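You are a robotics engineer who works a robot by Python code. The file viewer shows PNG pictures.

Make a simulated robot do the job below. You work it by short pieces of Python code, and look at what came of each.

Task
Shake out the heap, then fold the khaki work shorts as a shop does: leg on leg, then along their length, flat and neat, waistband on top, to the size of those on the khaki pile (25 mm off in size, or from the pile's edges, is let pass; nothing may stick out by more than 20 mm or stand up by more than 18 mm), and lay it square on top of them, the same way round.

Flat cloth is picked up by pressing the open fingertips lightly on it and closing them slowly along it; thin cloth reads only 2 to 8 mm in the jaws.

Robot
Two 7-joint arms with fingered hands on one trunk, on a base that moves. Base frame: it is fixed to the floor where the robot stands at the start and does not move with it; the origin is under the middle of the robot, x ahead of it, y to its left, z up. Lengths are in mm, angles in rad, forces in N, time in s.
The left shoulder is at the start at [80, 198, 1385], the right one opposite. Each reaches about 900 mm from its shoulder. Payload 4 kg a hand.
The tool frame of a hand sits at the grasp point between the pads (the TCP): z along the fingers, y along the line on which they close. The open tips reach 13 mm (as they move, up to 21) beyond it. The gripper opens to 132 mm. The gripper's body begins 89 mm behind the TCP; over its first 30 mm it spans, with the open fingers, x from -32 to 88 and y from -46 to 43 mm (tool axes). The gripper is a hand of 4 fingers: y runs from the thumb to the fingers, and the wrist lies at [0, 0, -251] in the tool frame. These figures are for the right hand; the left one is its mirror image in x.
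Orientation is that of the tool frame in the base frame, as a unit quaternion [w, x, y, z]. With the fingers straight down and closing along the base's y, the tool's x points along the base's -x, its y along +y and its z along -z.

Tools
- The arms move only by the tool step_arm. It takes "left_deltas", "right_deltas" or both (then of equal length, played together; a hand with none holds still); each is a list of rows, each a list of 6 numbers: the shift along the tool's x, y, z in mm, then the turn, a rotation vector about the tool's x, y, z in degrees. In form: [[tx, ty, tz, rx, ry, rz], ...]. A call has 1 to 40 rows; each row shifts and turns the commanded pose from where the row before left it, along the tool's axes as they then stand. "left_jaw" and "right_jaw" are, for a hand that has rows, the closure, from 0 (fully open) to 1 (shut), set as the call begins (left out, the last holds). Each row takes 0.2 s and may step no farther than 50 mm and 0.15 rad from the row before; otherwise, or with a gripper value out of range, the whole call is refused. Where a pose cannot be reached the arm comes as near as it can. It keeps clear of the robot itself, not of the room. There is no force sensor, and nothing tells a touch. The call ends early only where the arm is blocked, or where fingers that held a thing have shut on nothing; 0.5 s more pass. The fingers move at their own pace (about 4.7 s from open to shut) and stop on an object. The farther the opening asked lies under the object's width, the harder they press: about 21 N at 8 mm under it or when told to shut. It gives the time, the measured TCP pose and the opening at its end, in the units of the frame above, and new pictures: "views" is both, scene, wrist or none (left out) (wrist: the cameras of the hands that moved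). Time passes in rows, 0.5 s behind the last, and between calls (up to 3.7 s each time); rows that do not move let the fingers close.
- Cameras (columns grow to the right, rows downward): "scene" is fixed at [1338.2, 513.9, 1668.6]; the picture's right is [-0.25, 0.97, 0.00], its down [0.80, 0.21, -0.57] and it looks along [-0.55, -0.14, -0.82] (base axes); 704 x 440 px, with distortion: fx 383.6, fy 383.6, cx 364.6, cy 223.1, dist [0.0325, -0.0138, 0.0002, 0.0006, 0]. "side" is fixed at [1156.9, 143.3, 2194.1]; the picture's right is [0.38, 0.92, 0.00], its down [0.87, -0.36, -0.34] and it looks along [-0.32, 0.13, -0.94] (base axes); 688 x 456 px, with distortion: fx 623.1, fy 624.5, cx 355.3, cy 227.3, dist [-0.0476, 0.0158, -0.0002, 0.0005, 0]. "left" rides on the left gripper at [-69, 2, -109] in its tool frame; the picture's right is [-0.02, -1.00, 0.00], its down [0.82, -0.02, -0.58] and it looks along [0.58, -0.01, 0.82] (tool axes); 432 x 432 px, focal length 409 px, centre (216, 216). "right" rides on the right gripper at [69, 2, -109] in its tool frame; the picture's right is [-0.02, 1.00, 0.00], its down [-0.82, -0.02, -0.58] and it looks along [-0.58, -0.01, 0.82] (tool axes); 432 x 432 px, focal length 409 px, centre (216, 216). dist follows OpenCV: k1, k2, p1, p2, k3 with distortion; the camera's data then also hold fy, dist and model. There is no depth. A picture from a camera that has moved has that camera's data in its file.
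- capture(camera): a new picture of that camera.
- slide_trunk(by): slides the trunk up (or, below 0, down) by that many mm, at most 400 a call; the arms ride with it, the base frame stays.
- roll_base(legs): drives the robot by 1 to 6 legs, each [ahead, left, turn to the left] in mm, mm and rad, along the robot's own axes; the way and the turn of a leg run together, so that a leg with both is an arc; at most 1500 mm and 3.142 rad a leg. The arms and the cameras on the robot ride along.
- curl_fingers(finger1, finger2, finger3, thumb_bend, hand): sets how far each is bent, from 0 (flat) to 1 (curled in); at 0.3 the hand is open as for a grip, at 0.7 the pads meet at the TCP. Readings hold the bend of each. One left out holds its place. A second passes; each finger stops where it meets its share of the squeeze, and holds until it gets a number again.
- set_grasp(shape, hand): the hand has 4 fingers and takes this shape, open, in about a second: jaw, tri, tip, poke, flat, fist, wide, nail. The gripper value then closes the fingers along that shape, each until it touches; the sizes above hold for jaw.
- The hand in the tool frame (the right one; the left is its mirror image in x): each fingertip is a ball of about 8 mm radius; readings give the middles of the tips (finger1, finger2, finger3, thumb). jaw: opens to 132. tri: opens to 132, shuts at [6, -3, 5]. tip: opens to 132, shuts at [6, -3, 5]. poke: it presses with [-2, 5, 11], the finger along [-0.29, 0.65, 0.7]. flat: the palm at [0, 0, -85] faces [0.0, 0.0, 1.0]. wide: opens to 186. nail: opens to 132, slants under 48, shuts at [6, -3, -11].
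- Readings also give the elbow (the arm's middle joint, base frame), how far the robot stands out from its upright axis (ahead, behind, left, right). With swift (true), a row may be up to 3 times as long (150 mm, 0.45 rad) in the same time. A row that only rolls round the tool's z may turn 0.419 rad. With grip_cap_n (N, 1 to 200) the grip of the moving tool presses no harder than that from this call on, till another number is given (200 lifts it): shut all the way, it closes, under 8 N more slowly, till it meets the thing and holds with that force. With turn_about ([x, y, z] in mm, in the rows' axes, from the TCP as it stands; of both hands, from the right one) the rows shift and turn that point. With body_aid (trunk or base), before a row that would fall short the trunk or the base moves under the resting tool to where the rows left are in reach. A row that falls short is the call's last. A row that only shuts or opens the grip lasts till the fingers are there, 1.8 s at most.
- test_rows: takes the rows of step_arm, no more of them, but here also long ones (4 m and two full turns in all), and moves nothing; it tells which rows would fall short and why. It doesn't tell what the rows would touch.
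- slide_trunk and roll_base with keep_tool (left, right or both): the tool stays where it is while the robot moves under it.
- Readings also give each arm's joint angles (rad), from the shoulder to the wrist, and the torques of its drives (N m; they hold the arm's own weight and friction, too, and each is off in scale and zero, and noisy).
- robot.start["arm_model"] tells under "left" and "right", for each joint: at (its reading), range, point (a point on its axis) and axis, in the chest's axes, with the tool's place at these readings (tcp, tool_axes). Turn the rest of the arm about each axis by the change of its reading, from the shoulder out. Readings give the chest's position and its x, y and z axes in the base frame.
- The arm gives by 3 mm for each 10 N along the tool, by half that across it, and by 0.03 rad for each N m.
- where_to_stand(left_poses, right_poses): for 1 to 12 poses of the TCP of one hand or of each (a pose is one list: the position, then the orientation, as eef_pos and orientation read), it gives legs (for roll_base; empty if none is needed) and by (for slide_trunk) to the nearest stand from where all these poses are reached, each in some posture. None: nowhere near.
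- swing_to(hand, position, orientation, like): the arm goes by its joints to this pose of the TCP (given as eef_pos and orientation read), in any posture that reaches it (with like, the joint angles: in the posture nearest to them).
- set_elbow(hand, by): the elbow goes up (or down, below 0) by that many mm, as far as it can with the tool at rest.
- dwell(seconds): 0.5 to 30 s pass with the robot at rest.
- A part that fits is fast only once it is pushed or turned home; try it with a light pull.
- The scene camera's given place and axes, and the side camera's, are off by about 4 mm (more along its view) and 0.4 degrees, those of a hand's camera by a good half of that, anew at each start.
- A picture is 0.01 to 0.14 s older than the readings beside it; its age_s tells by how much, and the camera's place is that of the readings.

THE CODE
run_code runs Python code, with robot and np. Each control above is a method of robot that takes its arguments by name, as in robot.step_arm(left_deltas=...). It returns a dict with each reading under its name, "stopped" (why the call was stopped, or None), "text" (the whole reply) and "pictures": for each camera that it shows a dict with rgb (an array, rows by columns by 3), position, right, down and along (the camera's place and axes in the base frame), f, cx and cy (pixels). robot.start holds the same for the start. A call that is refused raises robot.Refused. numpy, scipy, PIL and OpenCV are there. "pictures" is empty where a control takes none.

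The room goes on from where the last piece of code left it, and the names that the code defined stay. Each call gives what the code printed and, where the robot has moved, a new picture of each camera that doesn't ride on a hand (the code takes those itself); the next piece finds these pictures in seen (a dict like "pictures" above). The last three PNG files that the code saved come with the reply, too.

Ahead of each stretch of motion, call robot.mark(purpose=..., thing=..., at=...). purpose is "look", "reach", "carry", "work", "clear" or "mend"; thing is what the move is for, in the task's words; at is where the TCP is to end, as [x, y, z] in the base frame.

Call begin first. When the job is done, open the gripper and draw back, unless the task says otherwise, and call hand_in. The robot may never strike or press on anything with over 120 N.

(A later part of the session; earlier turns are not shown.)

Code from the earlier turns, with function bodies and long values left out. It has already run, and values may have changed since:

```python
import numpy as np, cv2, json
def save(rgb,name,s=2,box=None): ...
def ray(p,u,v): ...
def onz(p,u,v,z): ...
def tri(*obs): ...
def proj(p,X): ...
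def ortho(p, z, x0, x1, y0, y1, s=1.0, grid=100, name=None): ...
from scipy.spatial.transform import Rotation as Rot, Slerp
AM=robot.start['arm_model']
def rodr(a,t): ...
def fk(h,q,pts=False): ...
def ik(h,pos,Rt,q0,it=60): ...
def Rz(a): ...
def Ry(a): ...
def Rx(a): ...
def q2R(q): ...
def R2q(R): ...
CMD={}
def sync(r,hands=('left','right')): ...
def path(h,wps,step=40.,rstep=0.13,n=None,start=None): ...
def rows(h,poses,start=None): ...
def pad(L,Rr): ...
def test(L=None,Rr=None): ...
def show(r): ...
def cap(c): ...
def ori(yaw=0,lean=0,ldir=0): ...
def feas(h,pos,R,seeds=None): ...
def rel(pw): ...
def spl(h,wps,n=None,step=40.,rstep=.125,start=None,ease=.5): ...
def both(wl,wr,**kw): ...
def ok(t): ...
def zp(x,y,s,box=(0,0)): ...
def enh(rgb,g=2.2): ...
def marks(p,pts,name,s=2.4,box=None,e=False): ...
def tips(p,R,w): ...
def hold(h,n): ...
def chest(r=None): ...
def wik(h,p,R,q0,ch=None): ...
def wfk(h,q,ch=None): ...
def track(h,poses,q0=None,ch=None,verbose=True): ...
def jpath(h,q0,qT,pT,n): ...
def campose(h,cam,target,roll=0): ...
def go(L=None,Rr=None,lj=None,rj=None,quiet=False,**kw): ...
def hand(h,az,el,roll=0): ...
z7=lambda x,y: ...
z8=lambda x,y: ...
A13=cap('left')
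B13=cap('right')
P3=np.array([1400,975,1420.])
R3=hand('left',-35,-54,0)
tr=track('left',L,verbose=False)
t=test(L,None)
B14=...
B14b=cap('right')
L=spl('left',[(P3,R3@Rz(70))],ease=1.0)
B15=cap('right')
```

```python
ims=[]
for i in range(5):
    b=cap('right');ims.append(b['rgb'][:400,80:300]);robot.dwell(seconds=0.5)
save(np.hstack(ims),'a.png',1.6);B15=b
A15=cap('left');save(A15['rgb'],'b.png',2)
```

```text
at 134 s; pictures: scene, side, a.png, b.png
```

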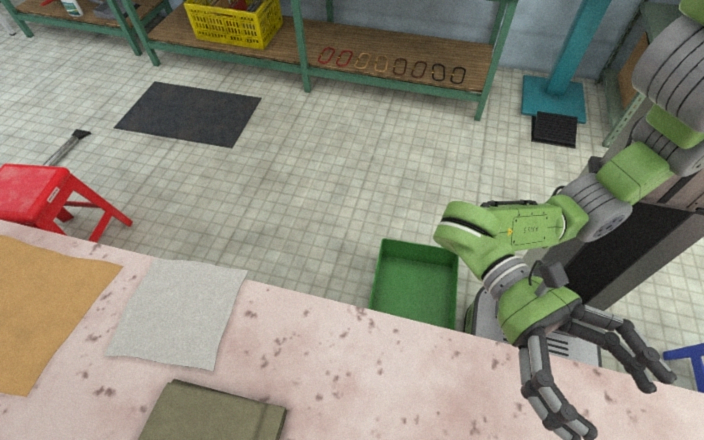

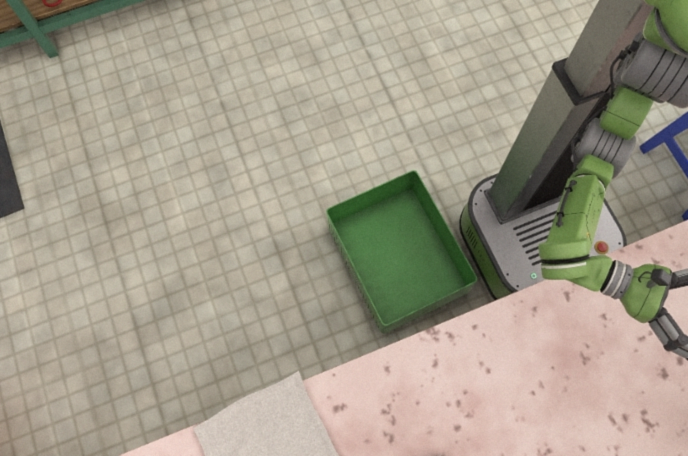

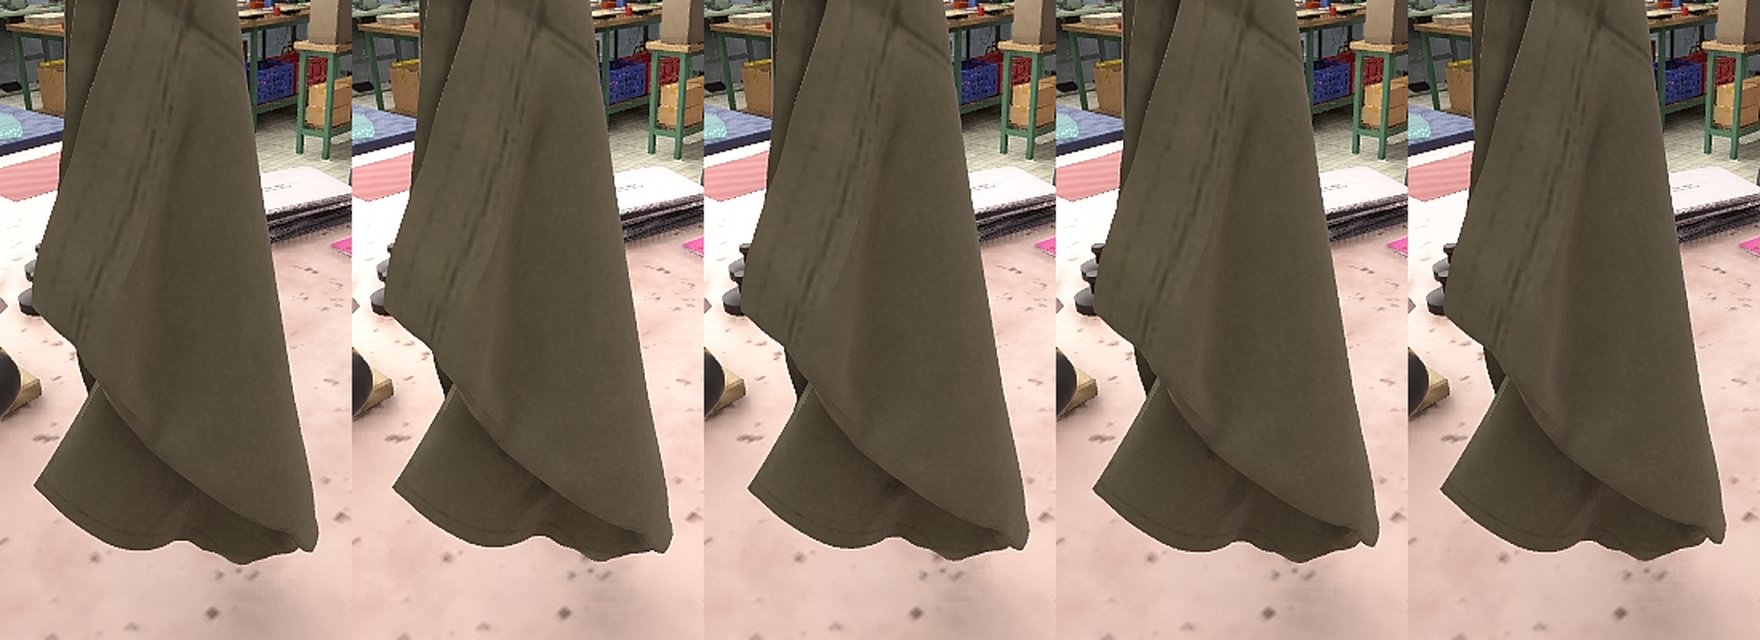

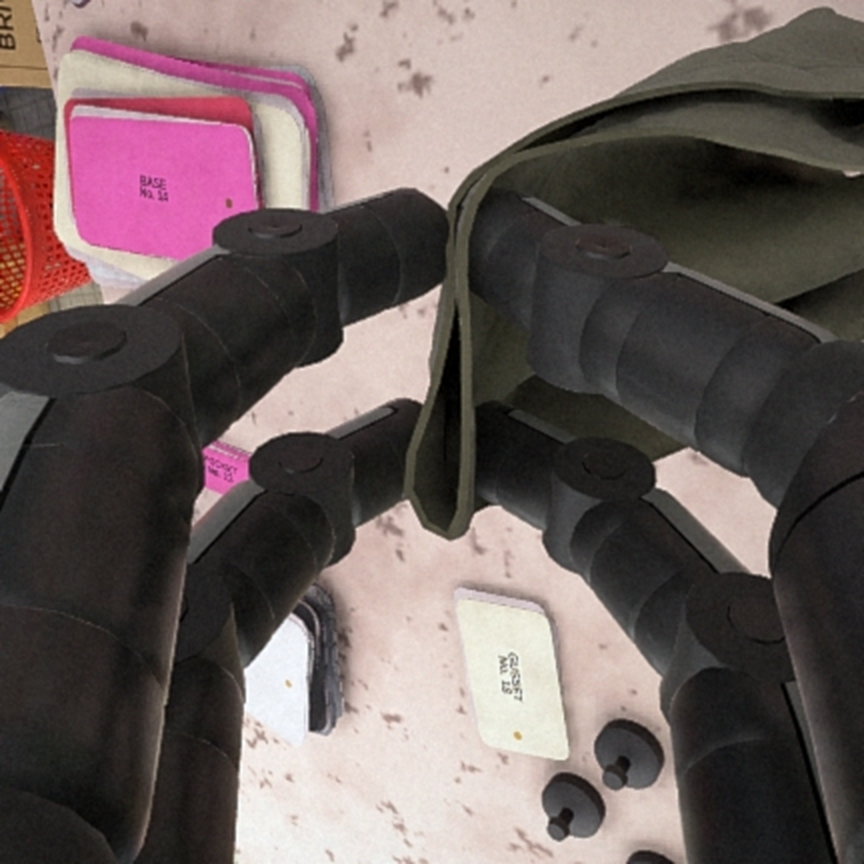

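```python
P4=np.array([1410,1020,1415.]);R4=Rz(78)@CMD['left'][1]
L=spl('left',[(P4,R4)],ease=1.0)
tr=track('left',L,verbose=False);print(len(L),tr[-1][0].round(2),round(max(e for q,e in tr),1))
t=test(L,None)
if ok(t):
    robot.mark(purpose='work',thing='shorts: turn the second corner toward the right hand',at=P4.tolist())
    r=go(L,None);robot.dwell(seconds=3)
    B16=cap('right');save(B16['rgb'],'b.png',2.4)
```

```text
14 [-0.54  1.35  0.73  0.14  0.35 -2.52  2.31] 0.5
every row is in reach
left fingertips at the last pose, as now bent (base frame): [[1431.0, 1021.0, 1418.0], [1400.0, 1038.0, 1410.0], [1395.0, 1027.0, 1403.0], [1427.0, 1009.0, 1412.0]]
t 137.3 stopped None base [739.8, 1007.2, -0.004] chest [744.1, 1007.8, 1388.2]
  left [1410.2, 1021.0, 1415.9] err [0.2 1.  0.9] 0.1 w 0.0 q [-0.54, 1.33, 0.72, 0.21, 0.38, -2.57, 2.33] elb [1075.0, 1055.0, 1457.0]
  right [1201.2, 744.6, 1229.0] err [ 1.2 -0.4 -1. ] 0.3 w 88.5 q [0.88, -0.56, 1.0, 1.61, 2.27, -1.93, 1.1] elb [829.0, 801.0, 1109.0]
at 141 s; pictures: scene, side, b.png
```

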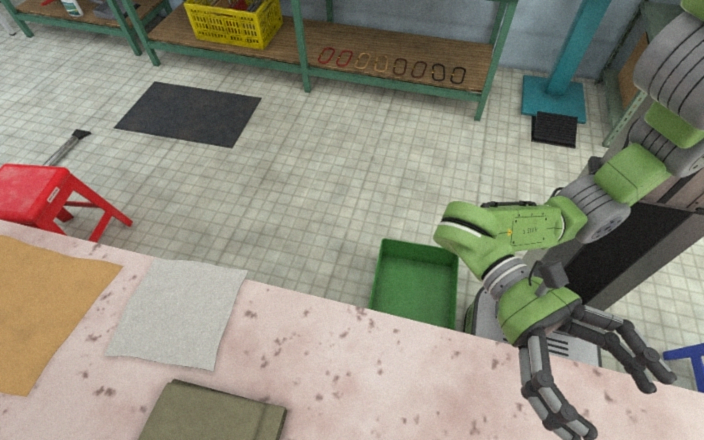

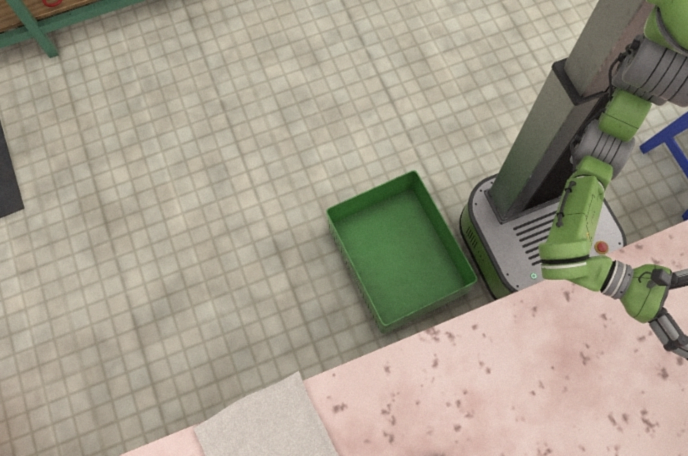

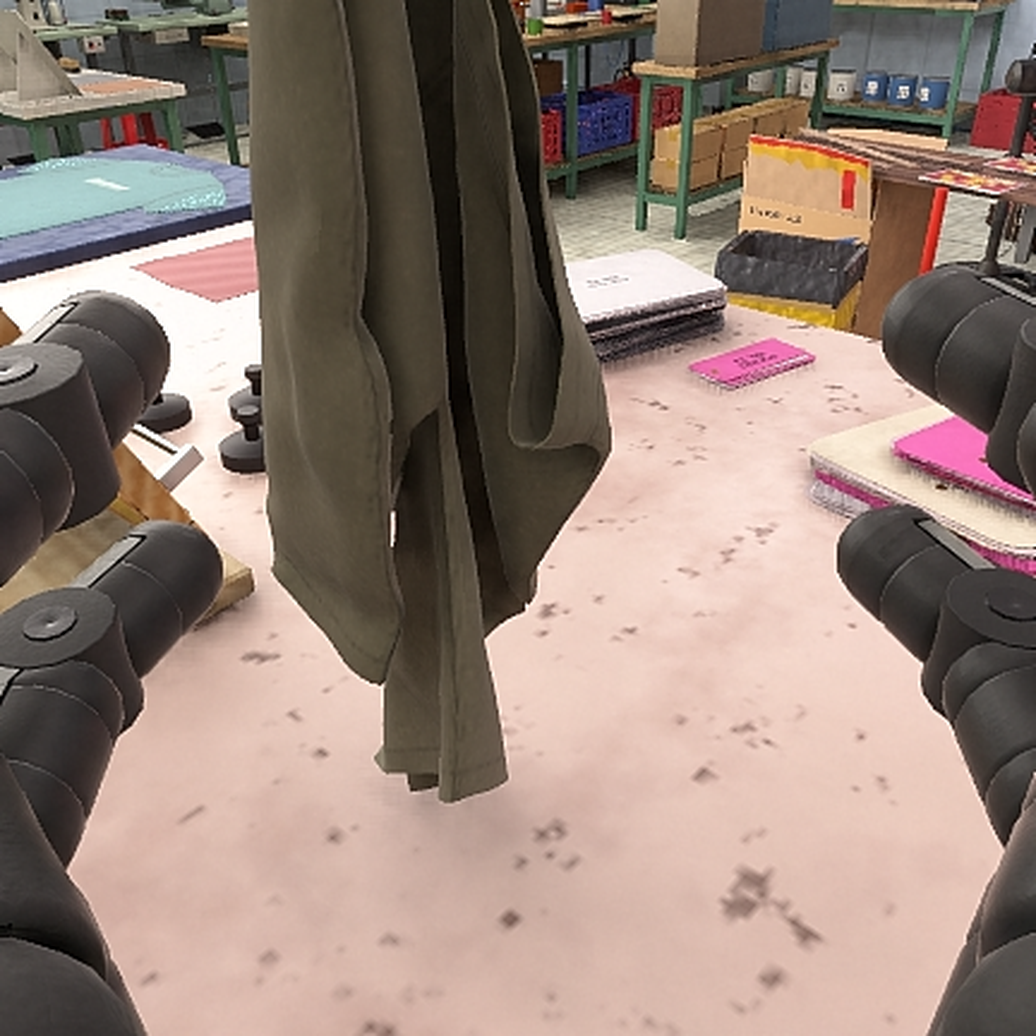

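```python
B16=cap('right');save(B16['rgb'],'b.png',5,(150,60,290,240))
o,d=ray(B16,*zp(528,446,2.4))
for s in range(330,520,30):
    X=o+d*s;print(s,X.round(),np.linalg.norm(X-P4).round())
```

```text
330 [1335.  863. 1138.] 327.0
360 [1355.  881. 1124.] 327.0
390 [1374.  899. 1110.] 330.0
420 [1394.  917. 1096.] 336.0
450 [1414.  934. 1082.] 344.0
480 [1433.  952. 1068.] 354.0
510 [1453.  970. 1054.] 367.0
at 142 s; pictures: b.png
```

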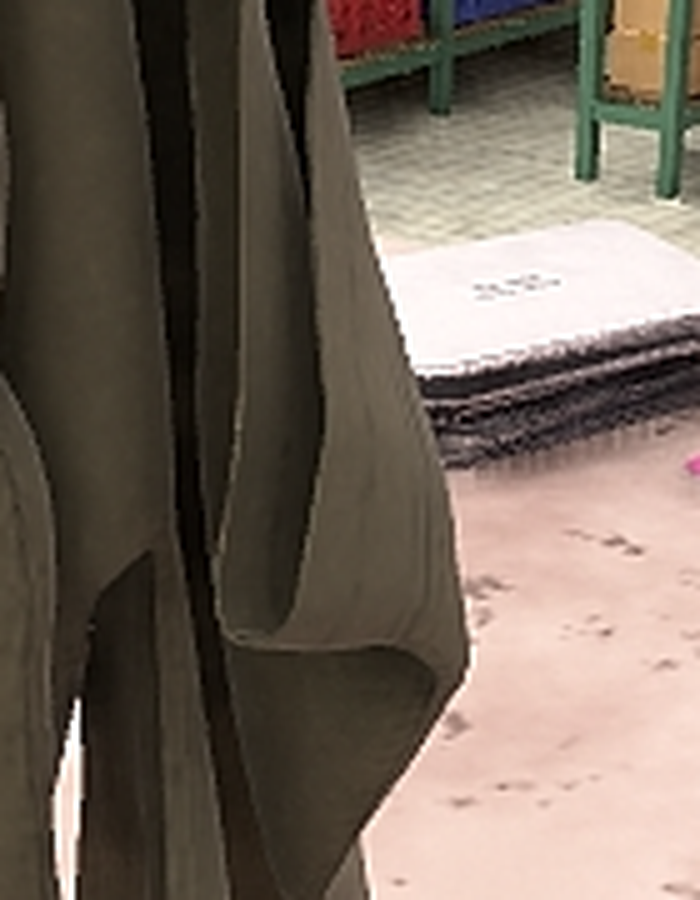

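```python
RB=hand('right',14,-8)
Rr=spl('right',[([1285,890,1105],RB)])
tr=track('right',Rr,verbose=False);print([int(np.linalg.norm(wfk('right',q)[2][5]-wfk('right',q)[2][1])) for q,e in tr],tr[-1],wfk('right',tr[-1][0])[2][3].round())
t=test(None,Rr)
if ok(t):
    robot.mark(purpose='reach',thing='second waistband corner of the shorts',at=[1420,930,1100])
    r=go(None,Rr,rj=0.5)
    B17=cap('right');save(B17['rgb'],'b.png',2.4)
```

```text
[333, 321, 311, 307, 312, 321, 332] (array([-0.09269422, -0.96329854,  1.06856584,  1.62096044,  0.58283736,
       -0.38325815,  1.18050361]), np.float64(0.07692431867234474)) [ 738.  802. 1129.]
every row is in reach
right fingertips at the last pose, as now bent (base frame): [[1306.0, 839.0, 1122.0], [1302.0, 838.0, 1086.0], [1275.0, 944.0, 1086.0], [1280.0, 944.0, 1121.0]]
t 143.3 stopped stopped in row 4 (right hand): the arm was blocked (arm near the robot's body); the commanded pose is now the measured one base [739.8, 1007.2, -0.004] chest [744.3, 1007.0, 1384.3]
  left [1410.7, 1019.7, 1415.4] err [ 0.7 -0.3  0.4] 0.3 w 0.0 q [-0.54, 1.35, 0.7, 0.2, 0.38, -2.57, 2.33] elb [1075.0, 1055.0, 1456.0]
  right [1219.1, 772.1, 1204.4] err [ -65.9 -117.9   99.4] 24.4 w 62.1 q [0.77, -0.66, 0.96, 1.72, 2.04, -1.7, 0.97] elb [805.0, 826.0, 1102.0]
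at 144 s; pictures: scene, side, b.png
```

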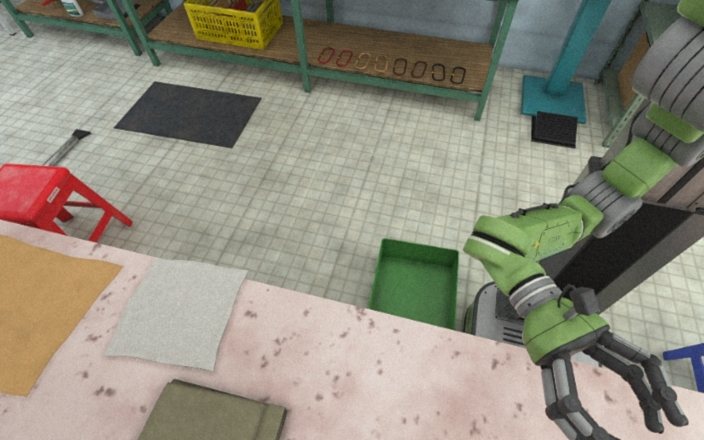

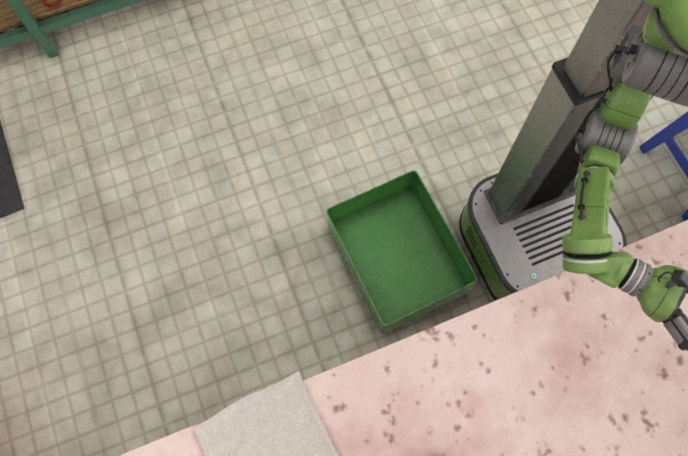

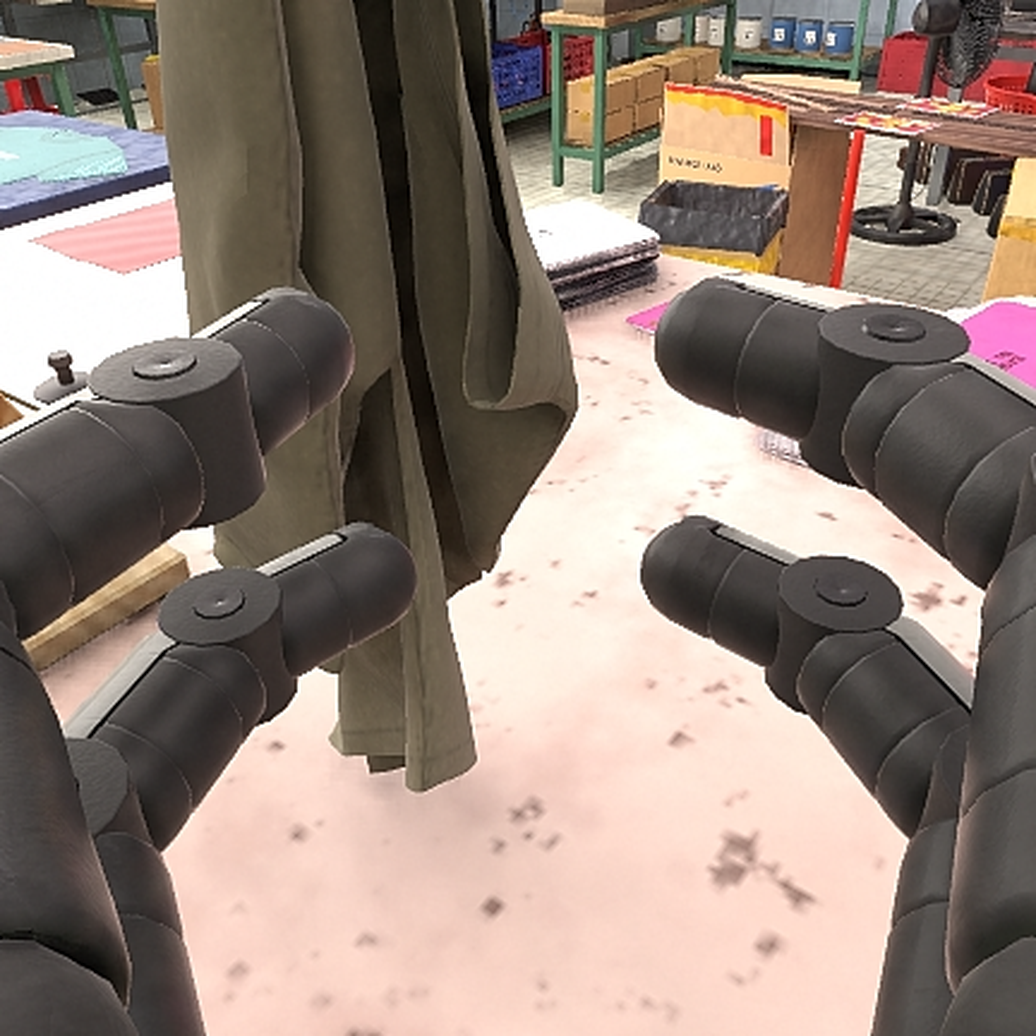

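```python
z1=lambda x,y:(B16,*zp(x,y,5,(150,60)));z2=lambda x,y:(B17,*zp(x,y,2.4))
print('tip',tri(z1(245,640),z2(482,406)))
print('seam',tri(z1(435,675),z2(565,417)))
print('hem',tri((B16,*zp(447,801,2.4)),z2(418,790)))
def check(h,poses,every=0,q0=None,ch=None):
    tr=track(h,poses,q0=q0,ch=ch,verbose=False);rg=np.array(AM[h]['range'])
    Q=np.array([q for q,e in tr]);PS=np.array([fk(h,q,True)[2] for q in Q])
    wd=np.linalg.norm(PS[:,5]-PS[:,1],axis=1)
    print(h,'n',len(poses),'maxerr %.1f'%max(e for q,e in tr),'elbow x min %d'%PS[:,3,0].min(),'j3 x min %d'%PS[:,2,0].min(),'wrist dist %d..%d'%(wd.min(),wd.max()),'j5 %.2f..%.2f j6 %.2f..%.2f j7 %.2f..%.2f'%(Q[:,4].min(),Q[:,4].max(),Q[:,5].min(),Q[:,5].max(),Q[:,6].min(),Q[:,6].max()),'end',Q[-1].round(2))
    return Q
for q,h in (([0.08,-1.13,1.38,2.25,.96,-1.87,2.02],'left'),([-0.26,-1.16,1.66,2.01,.57,-2.15,2.46],'left'),([0.77,-0.66,0.96,1.72,2.04,-1.7,.97],'right'),([0.88,-0.61,1.08,1.56,2.27,-1.93,1.09],'right')):
    print(h,fk(h,q,True)[2][[2,3,5]].round().tolist())
```

```text
tip (array([1263.1,  814.6, 1182.5]), [0.0, 0.0])
seam (array([1324.5,  837.2, 1144.5]), [0.9, 0.9])
hem (array([1400.4,  997.9,  812.6]), [0.2, 0.2])
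left [[-73.0, 185.0, -71.0], [4.0, 191.0, -225.0], [214.0, 207.0, -2.0]]
left [[-70.0, 236.0, -67.0], [38.0, 208.0, -197.0], [240.0, 154.0, 28.0]]
right [[5.0, -127.0, -133.0], [65.0, -185.0, -282.0], [274.0, -387.0, -182.0]]
right [[18.0, -124.0, -138.0], [87.0, -208.0, -271.0], [271.0, -431.0, -168.0]]
at 144 s; pictures: none, as the robot has not moved
```

```python
for via,tgt,az,el in (([1290,800,1190],[1335,900,1140],15,-20),([1290,800,1190],[1335,900,1150],15,-30),([1300,790,1190],[1340,890,1130],20,-12)):
    Rr=spl('right',[(via,hand('right',30,-10)),(tgt,hand('right',az,el))]);check('right',Rr)
```

```text
right n 6 maxerr 0.2 elbow x min 72 j3 x min -23 wrist dist 317..326 j5 0.46..1.85 j6 -1.59..-1.00 j7 0.99..1.65 end [-0.11 -0.66  1.09  1.63  0.46 -1.    1.65]
right n 7 maxerr 0.1 elbow x min 71 j3 x min -17 wrist dist 313..326 j5 0.52..1.86 j6 -1.59..-1.30 j7 0.99..1.82 end [-0.12 -0.59  1.21  1.56  0.52 -1.35  1.82]
right n 6 maxerr 0.1 elbow x min 69 j3 x min -19 wrist dist 330..350 j5 0.78..1.86 j6 -1.59..-0.81 j7 0.99..1.24 end [ 0.01 -0.62  0.95  1.63  0.78 -0.81  1.24]
at 144 s; pictures: none, as the robot has not moved
```

```python
p0,R0_=CMD['right']
Rr=path('right',[(p0+[55,-5,0],None,2)]);Rr+=spl('right',[([1345,885,1140],hand('right',17,-20))],start=Rr[-1],n=5);check('right',Rr)
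t=test(None,Rr)
if ok(t):
    robot.mark(purpose='reach',thing='second waistband corner of the shorts',at=[1420,930,1100])
    r=go(None,Rr,rj=0.5)
    B18=cap('right');save(B18['rgb'],'b.png',2.4)
```

```text
right n 7 maxerr 0.2 elbow x min 74 j3 x min -23 wrist dist 326..364 j5 0.61..1.97 j6 -1.63..-1.02 j7 0.93..1.52 end [-0.03 -0.64  1.12  1.57  0.61 -1.02  1.52]
every row is in reach
right fingertips at the last pose, as now bent (base frame): [[1366.0, 850.0, 1156.0], [1356.0, 847.0, 1122.0], [1331.0, 925.0, 1122.0], [1342.0, 929.0, 1156.0]]
t 149.5 stopped None base [739.8, 1007.1, -0.004] chest [744.1, 1008.6, 1384.4]
  left [1409.9, 1021.4, 1416.0] err [-0.8  1.7  0.6] 0.0 w 0.0 q [-0.54, 1.34, 0.71, 0.2, 0.38, -2.57, 2.33] elb [1075.0, 1055.0, 1456.0]
  right [1344.5, 886.2, 1141.4] err [-0.5  1.2  1.4] 0.3 w 65.4 q [-0.03, -0.64, 1.11, 1.59, 0.6, -1.02, 1.53] elb [829.0, 812.0, 1116.0]
at 150 s; pictures: scene, side, b.png
```

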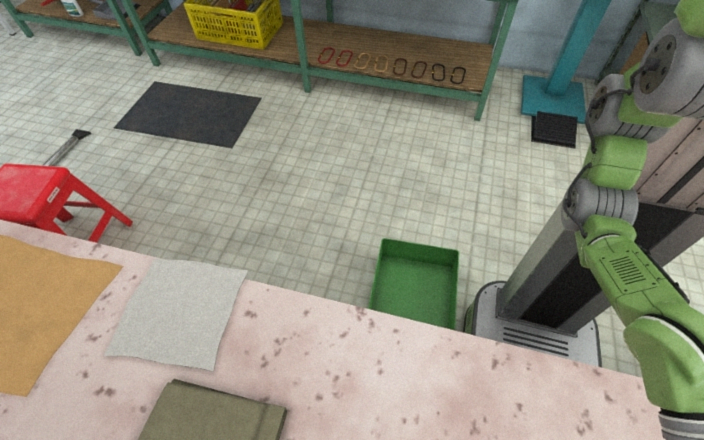

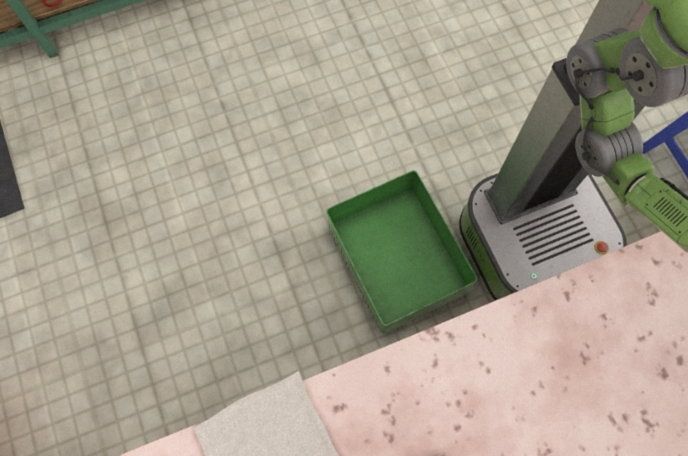

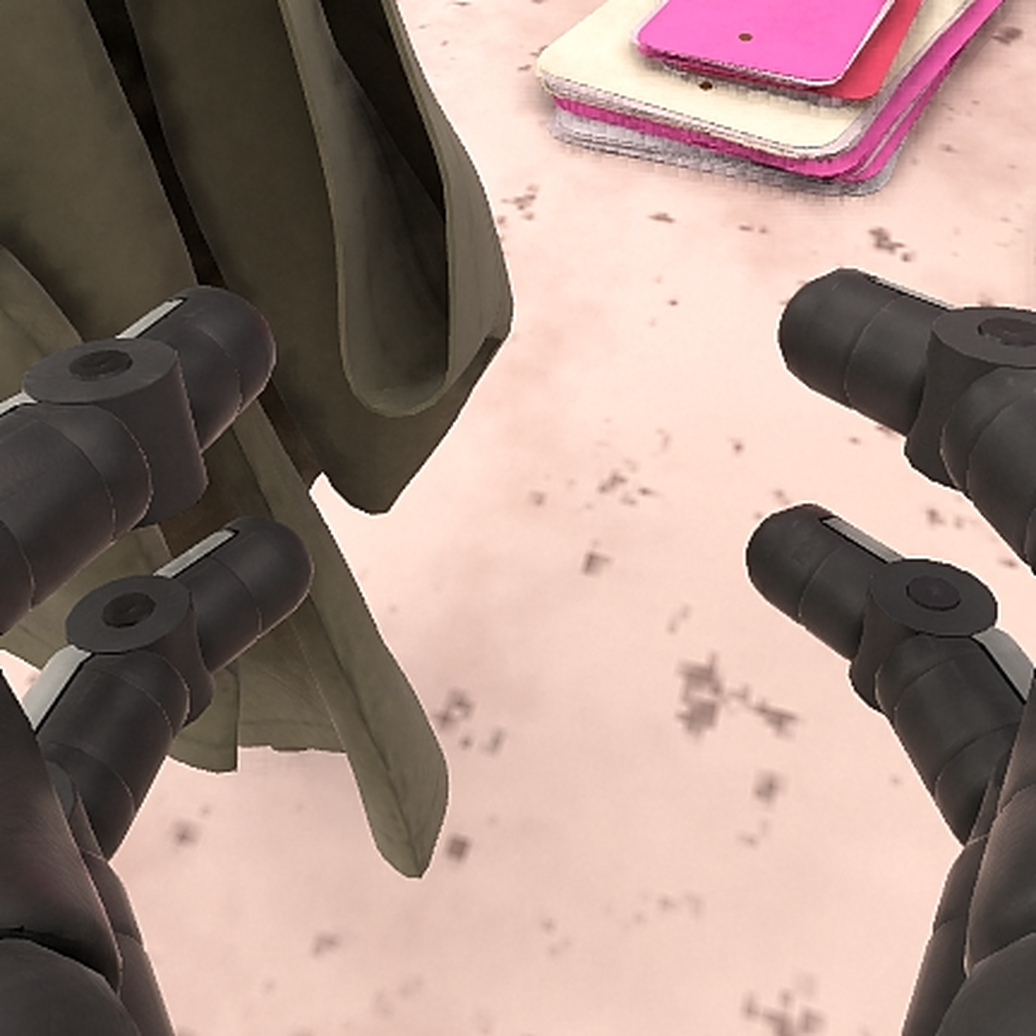

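```python
z3=lambda x,y:(B18,*zp(x,y,2.4))
print('tip',tri(z1(250,641),z2(484,407),z3(400,414)))
print('seam',tri(z1(430,668),z2(561,412),z3(499,341)))
print('outer kink',tri(z1(325,405),z2(518,275),z3(447,180)))
print('hem',tri((B16,*zp(447,801,2.4)),z3(420,877)))
o,d=ray(*z3(335,200))
for s in range(170,280,20):
    X=o+d*s;print(X.round(),((proj(B16,X)[0][0]-[150,60])*5).round())
```

```text
tip (array([1379.6,  920.5, 1099.9]), [7.7, 6.6, 2.3])
seam (array([1426.4,  915.6, 1076.6]), [5.8, 4.8, 1.6])
outer kink (array([1387.1,  907.8, 1150.8]), [5.9, 6.4, 1.5])
hem (array([1339.9,  924.1,  918.4]), [1.8, 1.8])
[1388.  929. 1144.] [276. 402.]
[1402.  937. 1132.] [297. 427.]
[1417.  945. 1120.] [316. 450.]
[1431.  953. 1108.] [333. 471.]
[1445.  961. 1096.] [349. 490.]
[1459.  969. 1085.] [363. 508.]
at 150 s; pictures: none, as the robot has not moved
```

```python
RB=hand('right',4,-12);GB=np.array([1407,918,1114.])
Rr=spl('right',[([1368,914,1124],RB),(GB,RB)],n=6);check('right',Rr)
t=test(None,Rr)
if ok(t):
    robot.mark(purpose='reach',thing='second waistband corner of the shorts',at=GB.tolist())
    r=go(None,Rr,rj=0.6)
    B19=cap('right');save(B19['rgb'],'b.png',2.4)
```

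```text
right n 6 maxerr 0.1 elbow x min 81 j3 x min -20 wrist dist 338..413 j5 -0.19..0.47 j6 -0.93..-0.66 j7 1.60..2.10 end [-0.26 -0.4   0.93  1.36 -0.18 -0.66  2.08]
every row is in reach
right fingertips at the last pose, as now bent (base frame): [[1418.0, 879.0, 1132.0], [1411.0, 878.0, 1097.0], [1405.0, 960.0, 1097.0], [1412.0, 961.0, 1132.0]]
t 155.3 stopped None base [739.8, 1007.2, -0.004] chest [744.6, 1008.6, 1384.4]
  left [1410.1, 1021.4, 1416.1] err [-0.6  1.7  0.7] 0.0 w 0.0 q [-0.54, 1.34, 0.71, 0.2, 0.38, -2.57, 2.33] elb [1074.0, 1055.0, 1456.0]
  right [1406.4, 919.0, 1115.1] err [-0.6  1.   1.1] 0.2 w 52.4 q [-0.27, -0.4, 0.93, 1.38, -0.19, -0.67, 2.09] elb [868.0, 825.0, 1103.0]
at 156 s; pictures: scene, side, b.png
```

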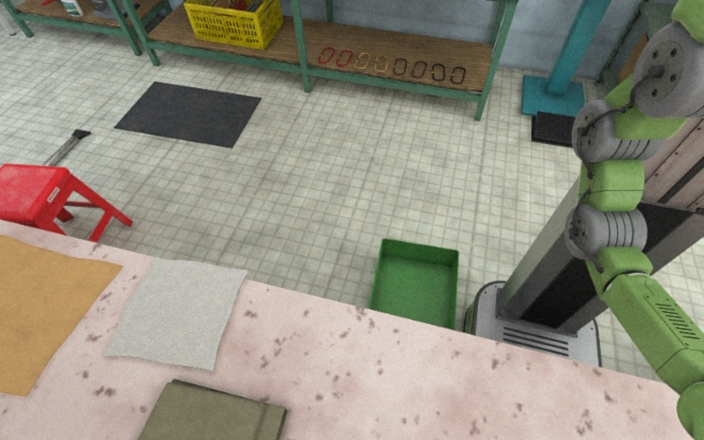

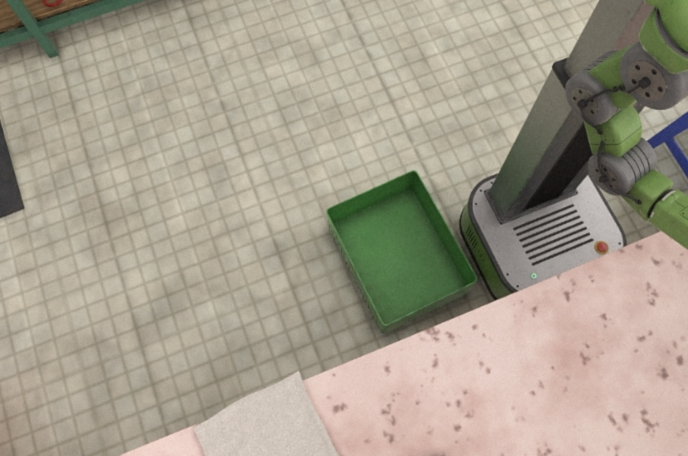

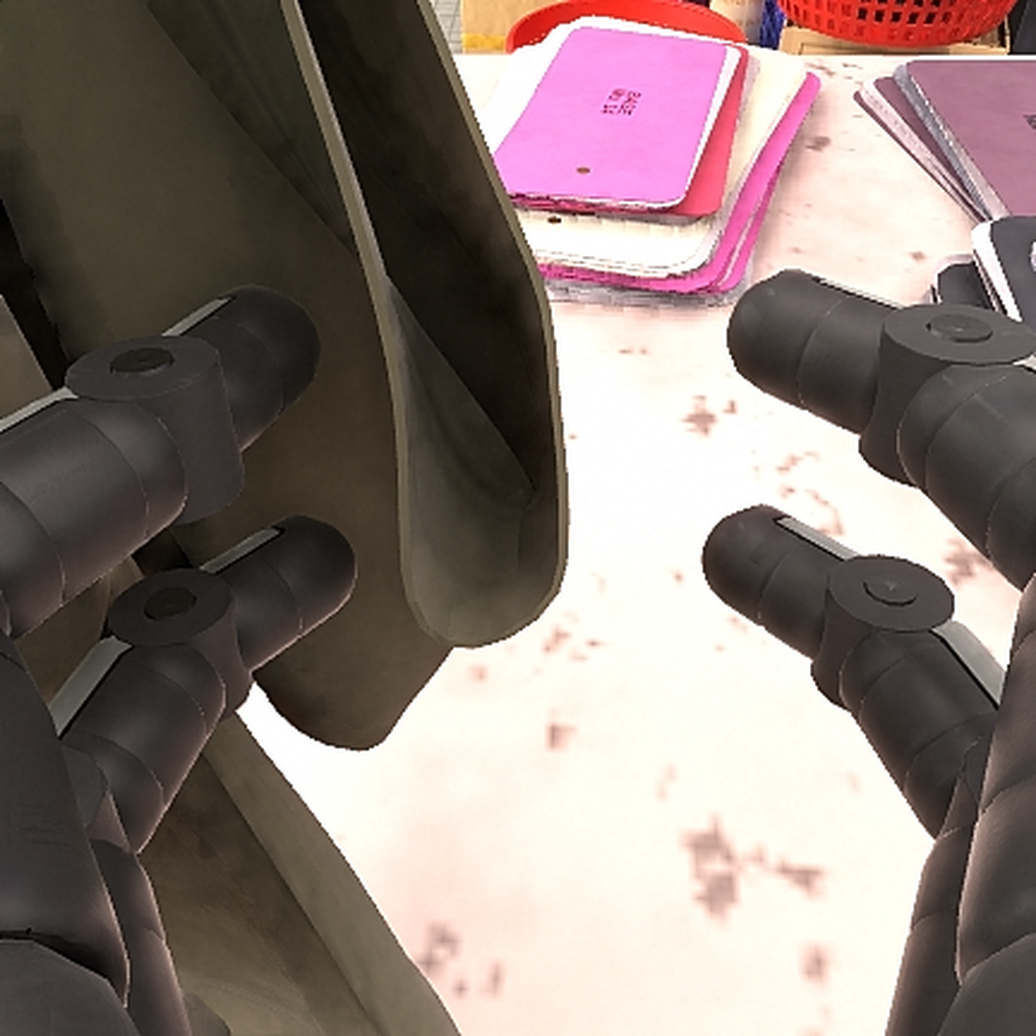

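```python
z4=lambda x,y:(B19,*zp(x,y,2.4));p,R=CMD['right']
for nm,a,b in (('tip',z3(398,415),z4(468,647)),('kink',z3(447,180),z4(545,305))):
    X=tri(a,b);print(nm,X,(R.T@(X[0]-p)).round())
```

```text
tip (array([1393.6,  926.4, 1088.8]), [2.3, 2.3]) [-27.  -9.  -7.]
kink (array([1401.9,  914.6, 1142.5]), [1.6, 1.6]) [ 27.   3. -11.]
at 156 s; pictures: none, as the robot has not moved
```

```python
p,R=CMD['right'];GB2=p+R@np.array([-3,-3,13.])
robot.mark(purpose='reach',thing='second waistband corner of the shorts',at=GB2.tolist())
r=go(None,path('right',[(GB2,None,2)])+[(GB2,R)]*8,rj=1.0);print(r['right_fingertips'])
B20=cap('right');save(B20['rgb'],'b.png',2)
```

```text
t 158.4 stopped None base [739.8, 1007.2, -0.004] chest [744.4, 1008.7, 1384.4]
  left [1410.1, 1021.4, 1415.9] err [-0.6  1.7  0.5] 0.0 w 0.0 q [-0.54, 1.34, 0.71, 0.2, 0.38, -2.57, 2.33] elb [1075.0, 1054.9, 1456.0]
  right [1418.3, 923.4, 1109.4] err [-0.6  1.6  1. ] 0.2 w 0.0 q [-0.27, -0.35, 0.9, 1.33, -0.21, -0.65, 2.1] elb [879.0, 828.0, 1103.0]
[[17.9, 9.1, 6.9], [-17.6, 7.5, 7.2], [-17.7, -10.4, 7.4], [17.9, -6.5, 7.7]]
at 159 s; pictures: scene, side, b.png
```

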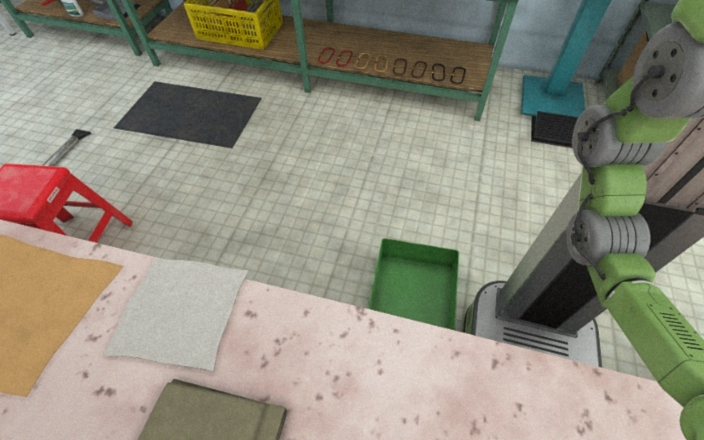

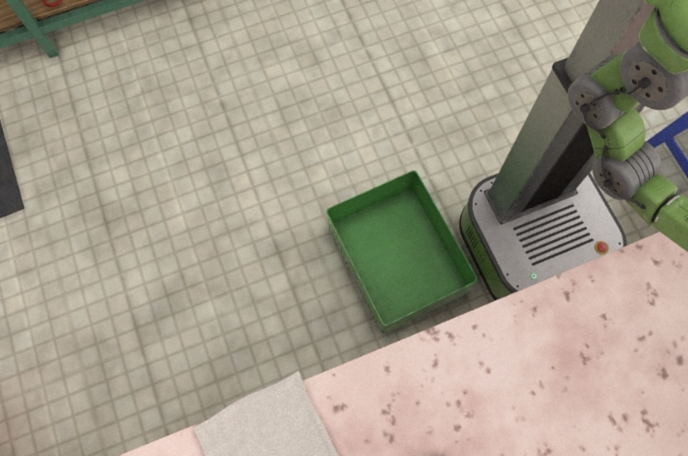

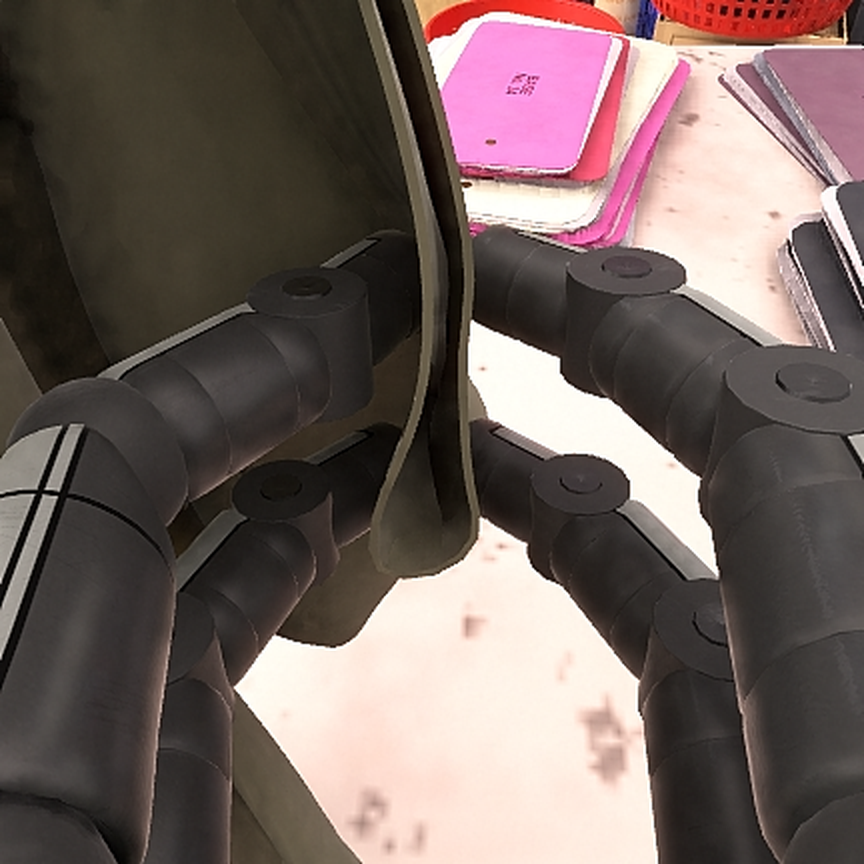

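```python
def unit(v): v=np.array(v,float);return v/np.linalg.norm(v)
def dirv(az,el): return Rz(az)@Ry(-el)@np.array([1.,0,0])
def grip(h,lat,fing,alpha):
    lat=unit(lat);f=np.array(fing,float);f=unit(f-lat*(f@lat));a=np.radians(alpha)
    z=np.cos(a)*f+np.sin(a)*lat;c=np.cos(a)*lat-np.sin(a)*f;x=c if h=='right' else -c
    return np.stack([x,np.cross(z,x),z],1)
def segd(a,b,c,d):
    t=np.linspace(0,1,9)[:,None];A=a+(b-a)*t;B=c+(d-c)*t
    return np.linalg.norm(A[:,None]-B[None],axis=2).min()
def armpts(h,q):
    p,R,ps,ax=fk(h,q,True);return [ps[1],ps[2],ps[3],ps[5],p-R[:,2]*90,p]
def check2(L,Rr,q0=(None,None),ch=None):
    QL=check('left',L,q0=q0[0],ch=ch);QR=check('right',Rr,q0=q0[1],ch=ch);ds=[]
    for ql,qr in zip(QL,QR):
        a=armpts('left',ql);b=armpts('right',qr)
        ds.append(min(segd(a[i],a[i+1],b[j],b[j+1]) for i in range(5) for j in range(5)))
    print('arm gap',np.round(ds).astype(int).tolist()[::2],'hand dist %d..%d'%tuple(f([np.linalg.norm(a[0]-b[0]) for a,b in zip(L,Rr)]) for f in (min,max)))
    return QL,QR
W=322.
pl0,Rl0=CMD['left'];pr0,Rr0=CMD['right']
c0=(pl0+pr0)/2;u0=unit(pl0-pr0);c1=np.array([1370,960,1345.]);u1=np.array([0,1.,0])
Rl1=grip('left',-u1,dirv(0,-40),25);Rr1=grip('right',u1,dirv(0,-40),10)
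n=18;L=[];Rr=[]
sl=Slerp([0,1],Rot.from_matrix([Rl0,Rl1]));sr=Slerp([0,1],Rot.from_matrix([Rr0,Rr1]))
for i in range(1,n+1):
    s=i/n;s=s-.6*np.sin(2*np.pi*s)/(2*np.pi);c=c0+(c1-c0)*s;u=unit(u0*(1-s)+u1*s)
    L.append((c+u*W/2,sl(s).as_matrix()));Rr.append((c-u*W/2,sr(s).as_matrix()))
QL,QR=check2(L,Rr);print(np.linalg.norm(np.array(rows('right',Rr))[:,3:],axis=1).max())
t=test(L,Rr)
if ok(t):
    robot.mark(purpose='work',thing='shorts: spread the waistband between both hands',at=Rr[-1][0].tolist())
    r=go(L,Rr);print(r['left_fingertips'],r['right_fingertips'],r['left_joint torques'])
    A=cap('left');B=cap('right');save(np.hstack([A['rgb'],B['rgb']]),'a.png',1.8)
```

```text
left n 18 maxerr 0.4 elbow x min 280 j3 x min 110 wrist dist 386..597 j5 0.39..1.30 j6 -2.57..-2.24 j7 0.88..2.29 end [ 0.06  0.19  1.27  1.22  1.3  -2.24  0.88]
right n 18 maxerr 0.5 elbow x min 135 j3 x min 8 wrist dist 355..422 j5 -0.15..1.06 j6 -2.18..-0.65 j7 0.71..2.01 end [ 0.15  0.06  1.56  0.99  1.06 -2.18  0.71]
arm gap [315, 316, 311, 318, 321, 322, 322, 322, 322] hand dist 321..322
7.888153131377241
every row is in reach
left fingertips at the last pose, as now bent (base frame): [[1373.0, 1103.0, 1352.0], [1384.0, 1136.0, 1342.0], [1375.0, 1136.0, 1331.0], [1363.0, 1103.0, 1342.0]]
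right fingertips at the last pose, as now bent (base frame): [[1378.0, 820.0, 1352.0], [1380.0, 784.0, 1344.0], [1369.0, 784.0, 1332.0], [1367.0, 820.0, 1339.0]]
t 165.7 stopped None base [739.8, 1007.2, -0.004] chest [744.2, 1009.5, 1381.3]
  left [1368.9, 1122.3, 1345.2] err [-1.1  1.3  0.2] 0.3 w 0.0 q [0.06, 0.18, 1.3, 1.2, 1.3, -2.25, 0.88] elb [1021.0, 1219.0, 1237.0]
  right [1368.2, 800.6, 1346.5] err [-1.8  1.6  1.5] 0.3 w 0.0 q [0.15, 0.05, 1.6, 0.96, 1.05, -2.18, 0.72] elb [990.0, 786.0, 1262.0]
[[-18.5, 8.2, 6.9], [17.9, 6.8, 6.6], [17.9, -6.6, 6.9], [-19.1, -5.0, 4.8]] [[18.1, 9.9, 7.1], [-18.8, 6.0, 6.5], [-17.7, -10.4, 7.4], [19.4, -5.6, 7.1]] [0.31, 13.7, 11.73, 5.78, 0.2, 0.73, -0.15]
at 166 s; pictures: scene, side, a.png
```

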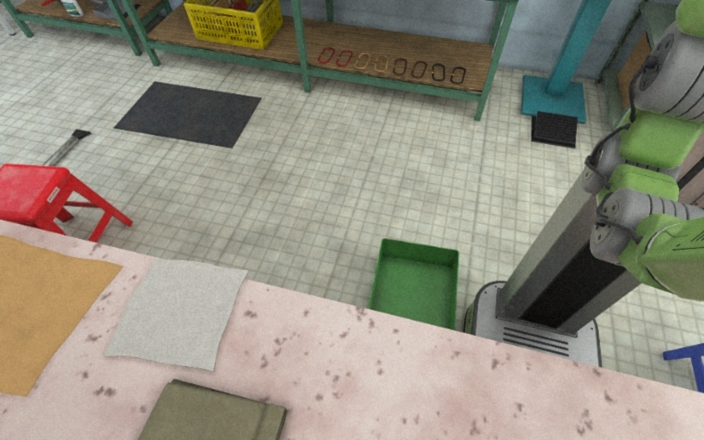

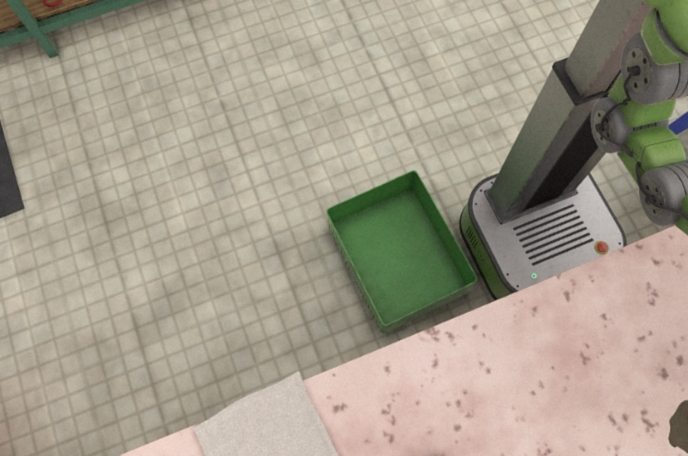

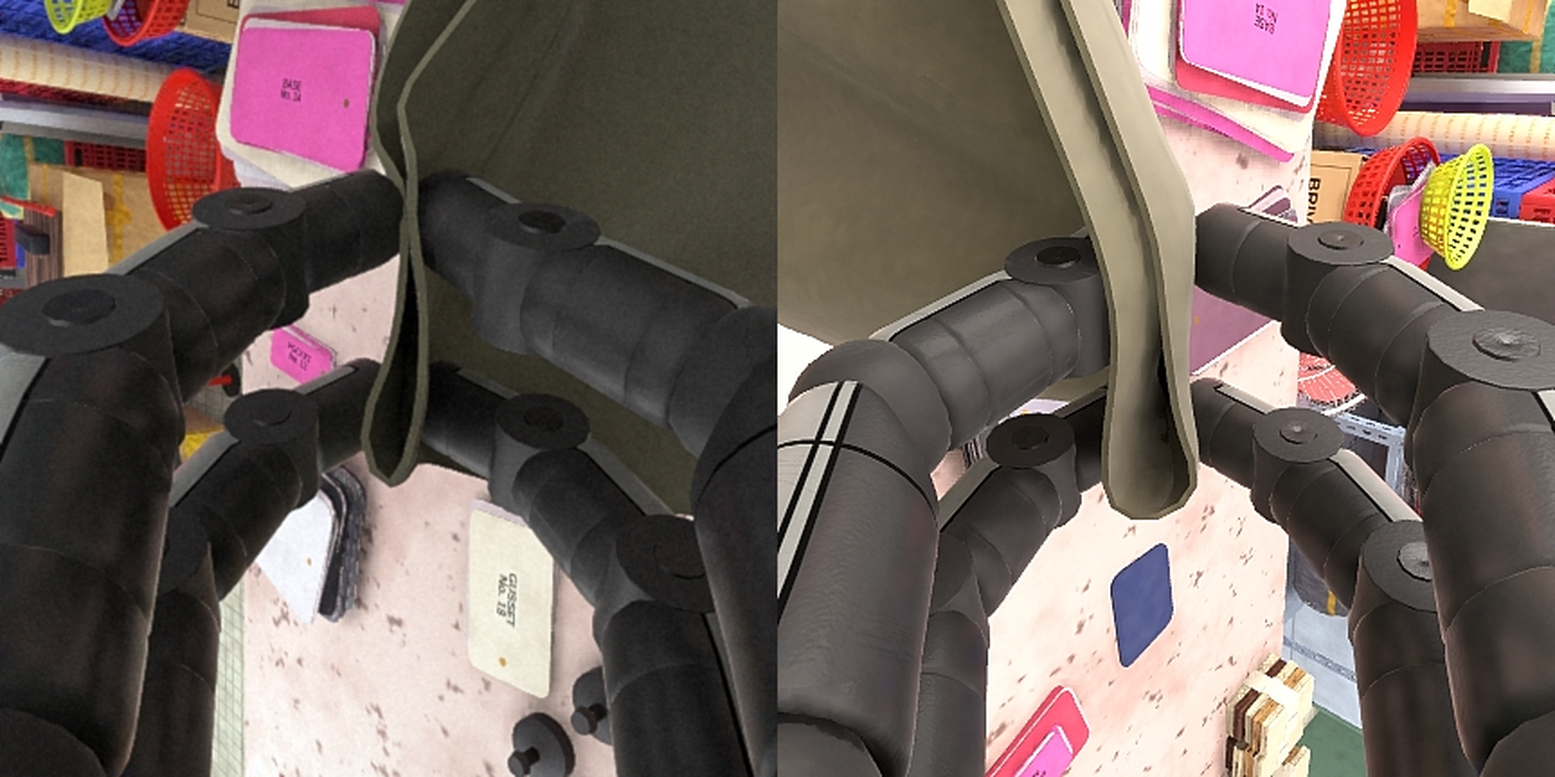

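```python
W=328.
def pair(c,u,Rl,Rr_): 
    c=np.array(c,float);u=unit(u);return (c+u*W/2,Rl),(c-u*W/2,Rr_)
seq=[(35,0,60),(35,0,60),(-45,0,-45),(-45,0,-45),(35,0,60),(35,0,60),(-45,0,-45),(-45,0,-45),(35,0,60),(35,0,60),(-45,0,-45),(-45,0,-45),(-20,0,-10),(-20,0,-10)]
ps=[pair(c1+np.array(d),u1,Rl1,Rr1) for d in seq];L=[a for a,b in ps];Rr=[b for a,b in ps]
check2(L,Rr)
robot.mark(purpose='work',thing='shorts: shake out',at=Rr[-1][0].tolist())
r=go(L,Rr,swift=True);print(r['left_fingertips'],r['right_fingertips'])
A=cap('left');B=cap('right');save(np.hstack([A['rgb'],B['rgb']]),'a.png',1.8)
```

```text
left n 14 maxerr 0.3 elbow x min 220 j3 x min 50 wrist dist 334..441 j5 1.25..1.30 j6 -2.25..-2.16 j7 0.79..0.88 end [ 0.07  0.01  1.46  1.16  1.27 -2.19  0.82]
right n 14 maxerr 0.4 elbow x min 203 j3 x min 34 wrist dist 327..437 j5 1.06..1.08 j6 -2.19..-2.15 j7 0.68..0.73 end [ 0.17 -0.06  1.64  1.04  1.08 -2.19  0.71]
arm gap [328, 328, 328, 328, 328, 328, 328] hand dist 328..328
t 171.7 stopped None base [739.9, 1007.2, -0.004] chest [743.0, 1009.5, 1380.6]
  left [1347.9, 1125.8, 1336.1] err [-2.1  1.8  1.1] 0.3 w 0.0 q [0.07, 0.06, 1.38, 1.24, 1.31, -2.25, 0.89] elb [1002.0, 1220.0, 1227.0]
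  right [1349.0, 797.9, 1335.6] err [-1.   1.9  0.6] 0.3 w 0.0 q [0.17, 0.03, 1.47, 1.19, 1.16, -2.3, 0.81] elb [992.0, 783.0, 1236.0]
[[-18.5, 8.2, 6.9], [17.9, 6.8, 6.6], [17.9, -6.6, 6.9], [-19.1, -5.0, 4.8]] [[18.1, 9.9, 7.1], [-18.8, 6.0, 6.5], [-17.7, -10.4, 7.4], [19.4, -5.6, 7.1]]
at 172 s; pictures: scene, side, a.png
```

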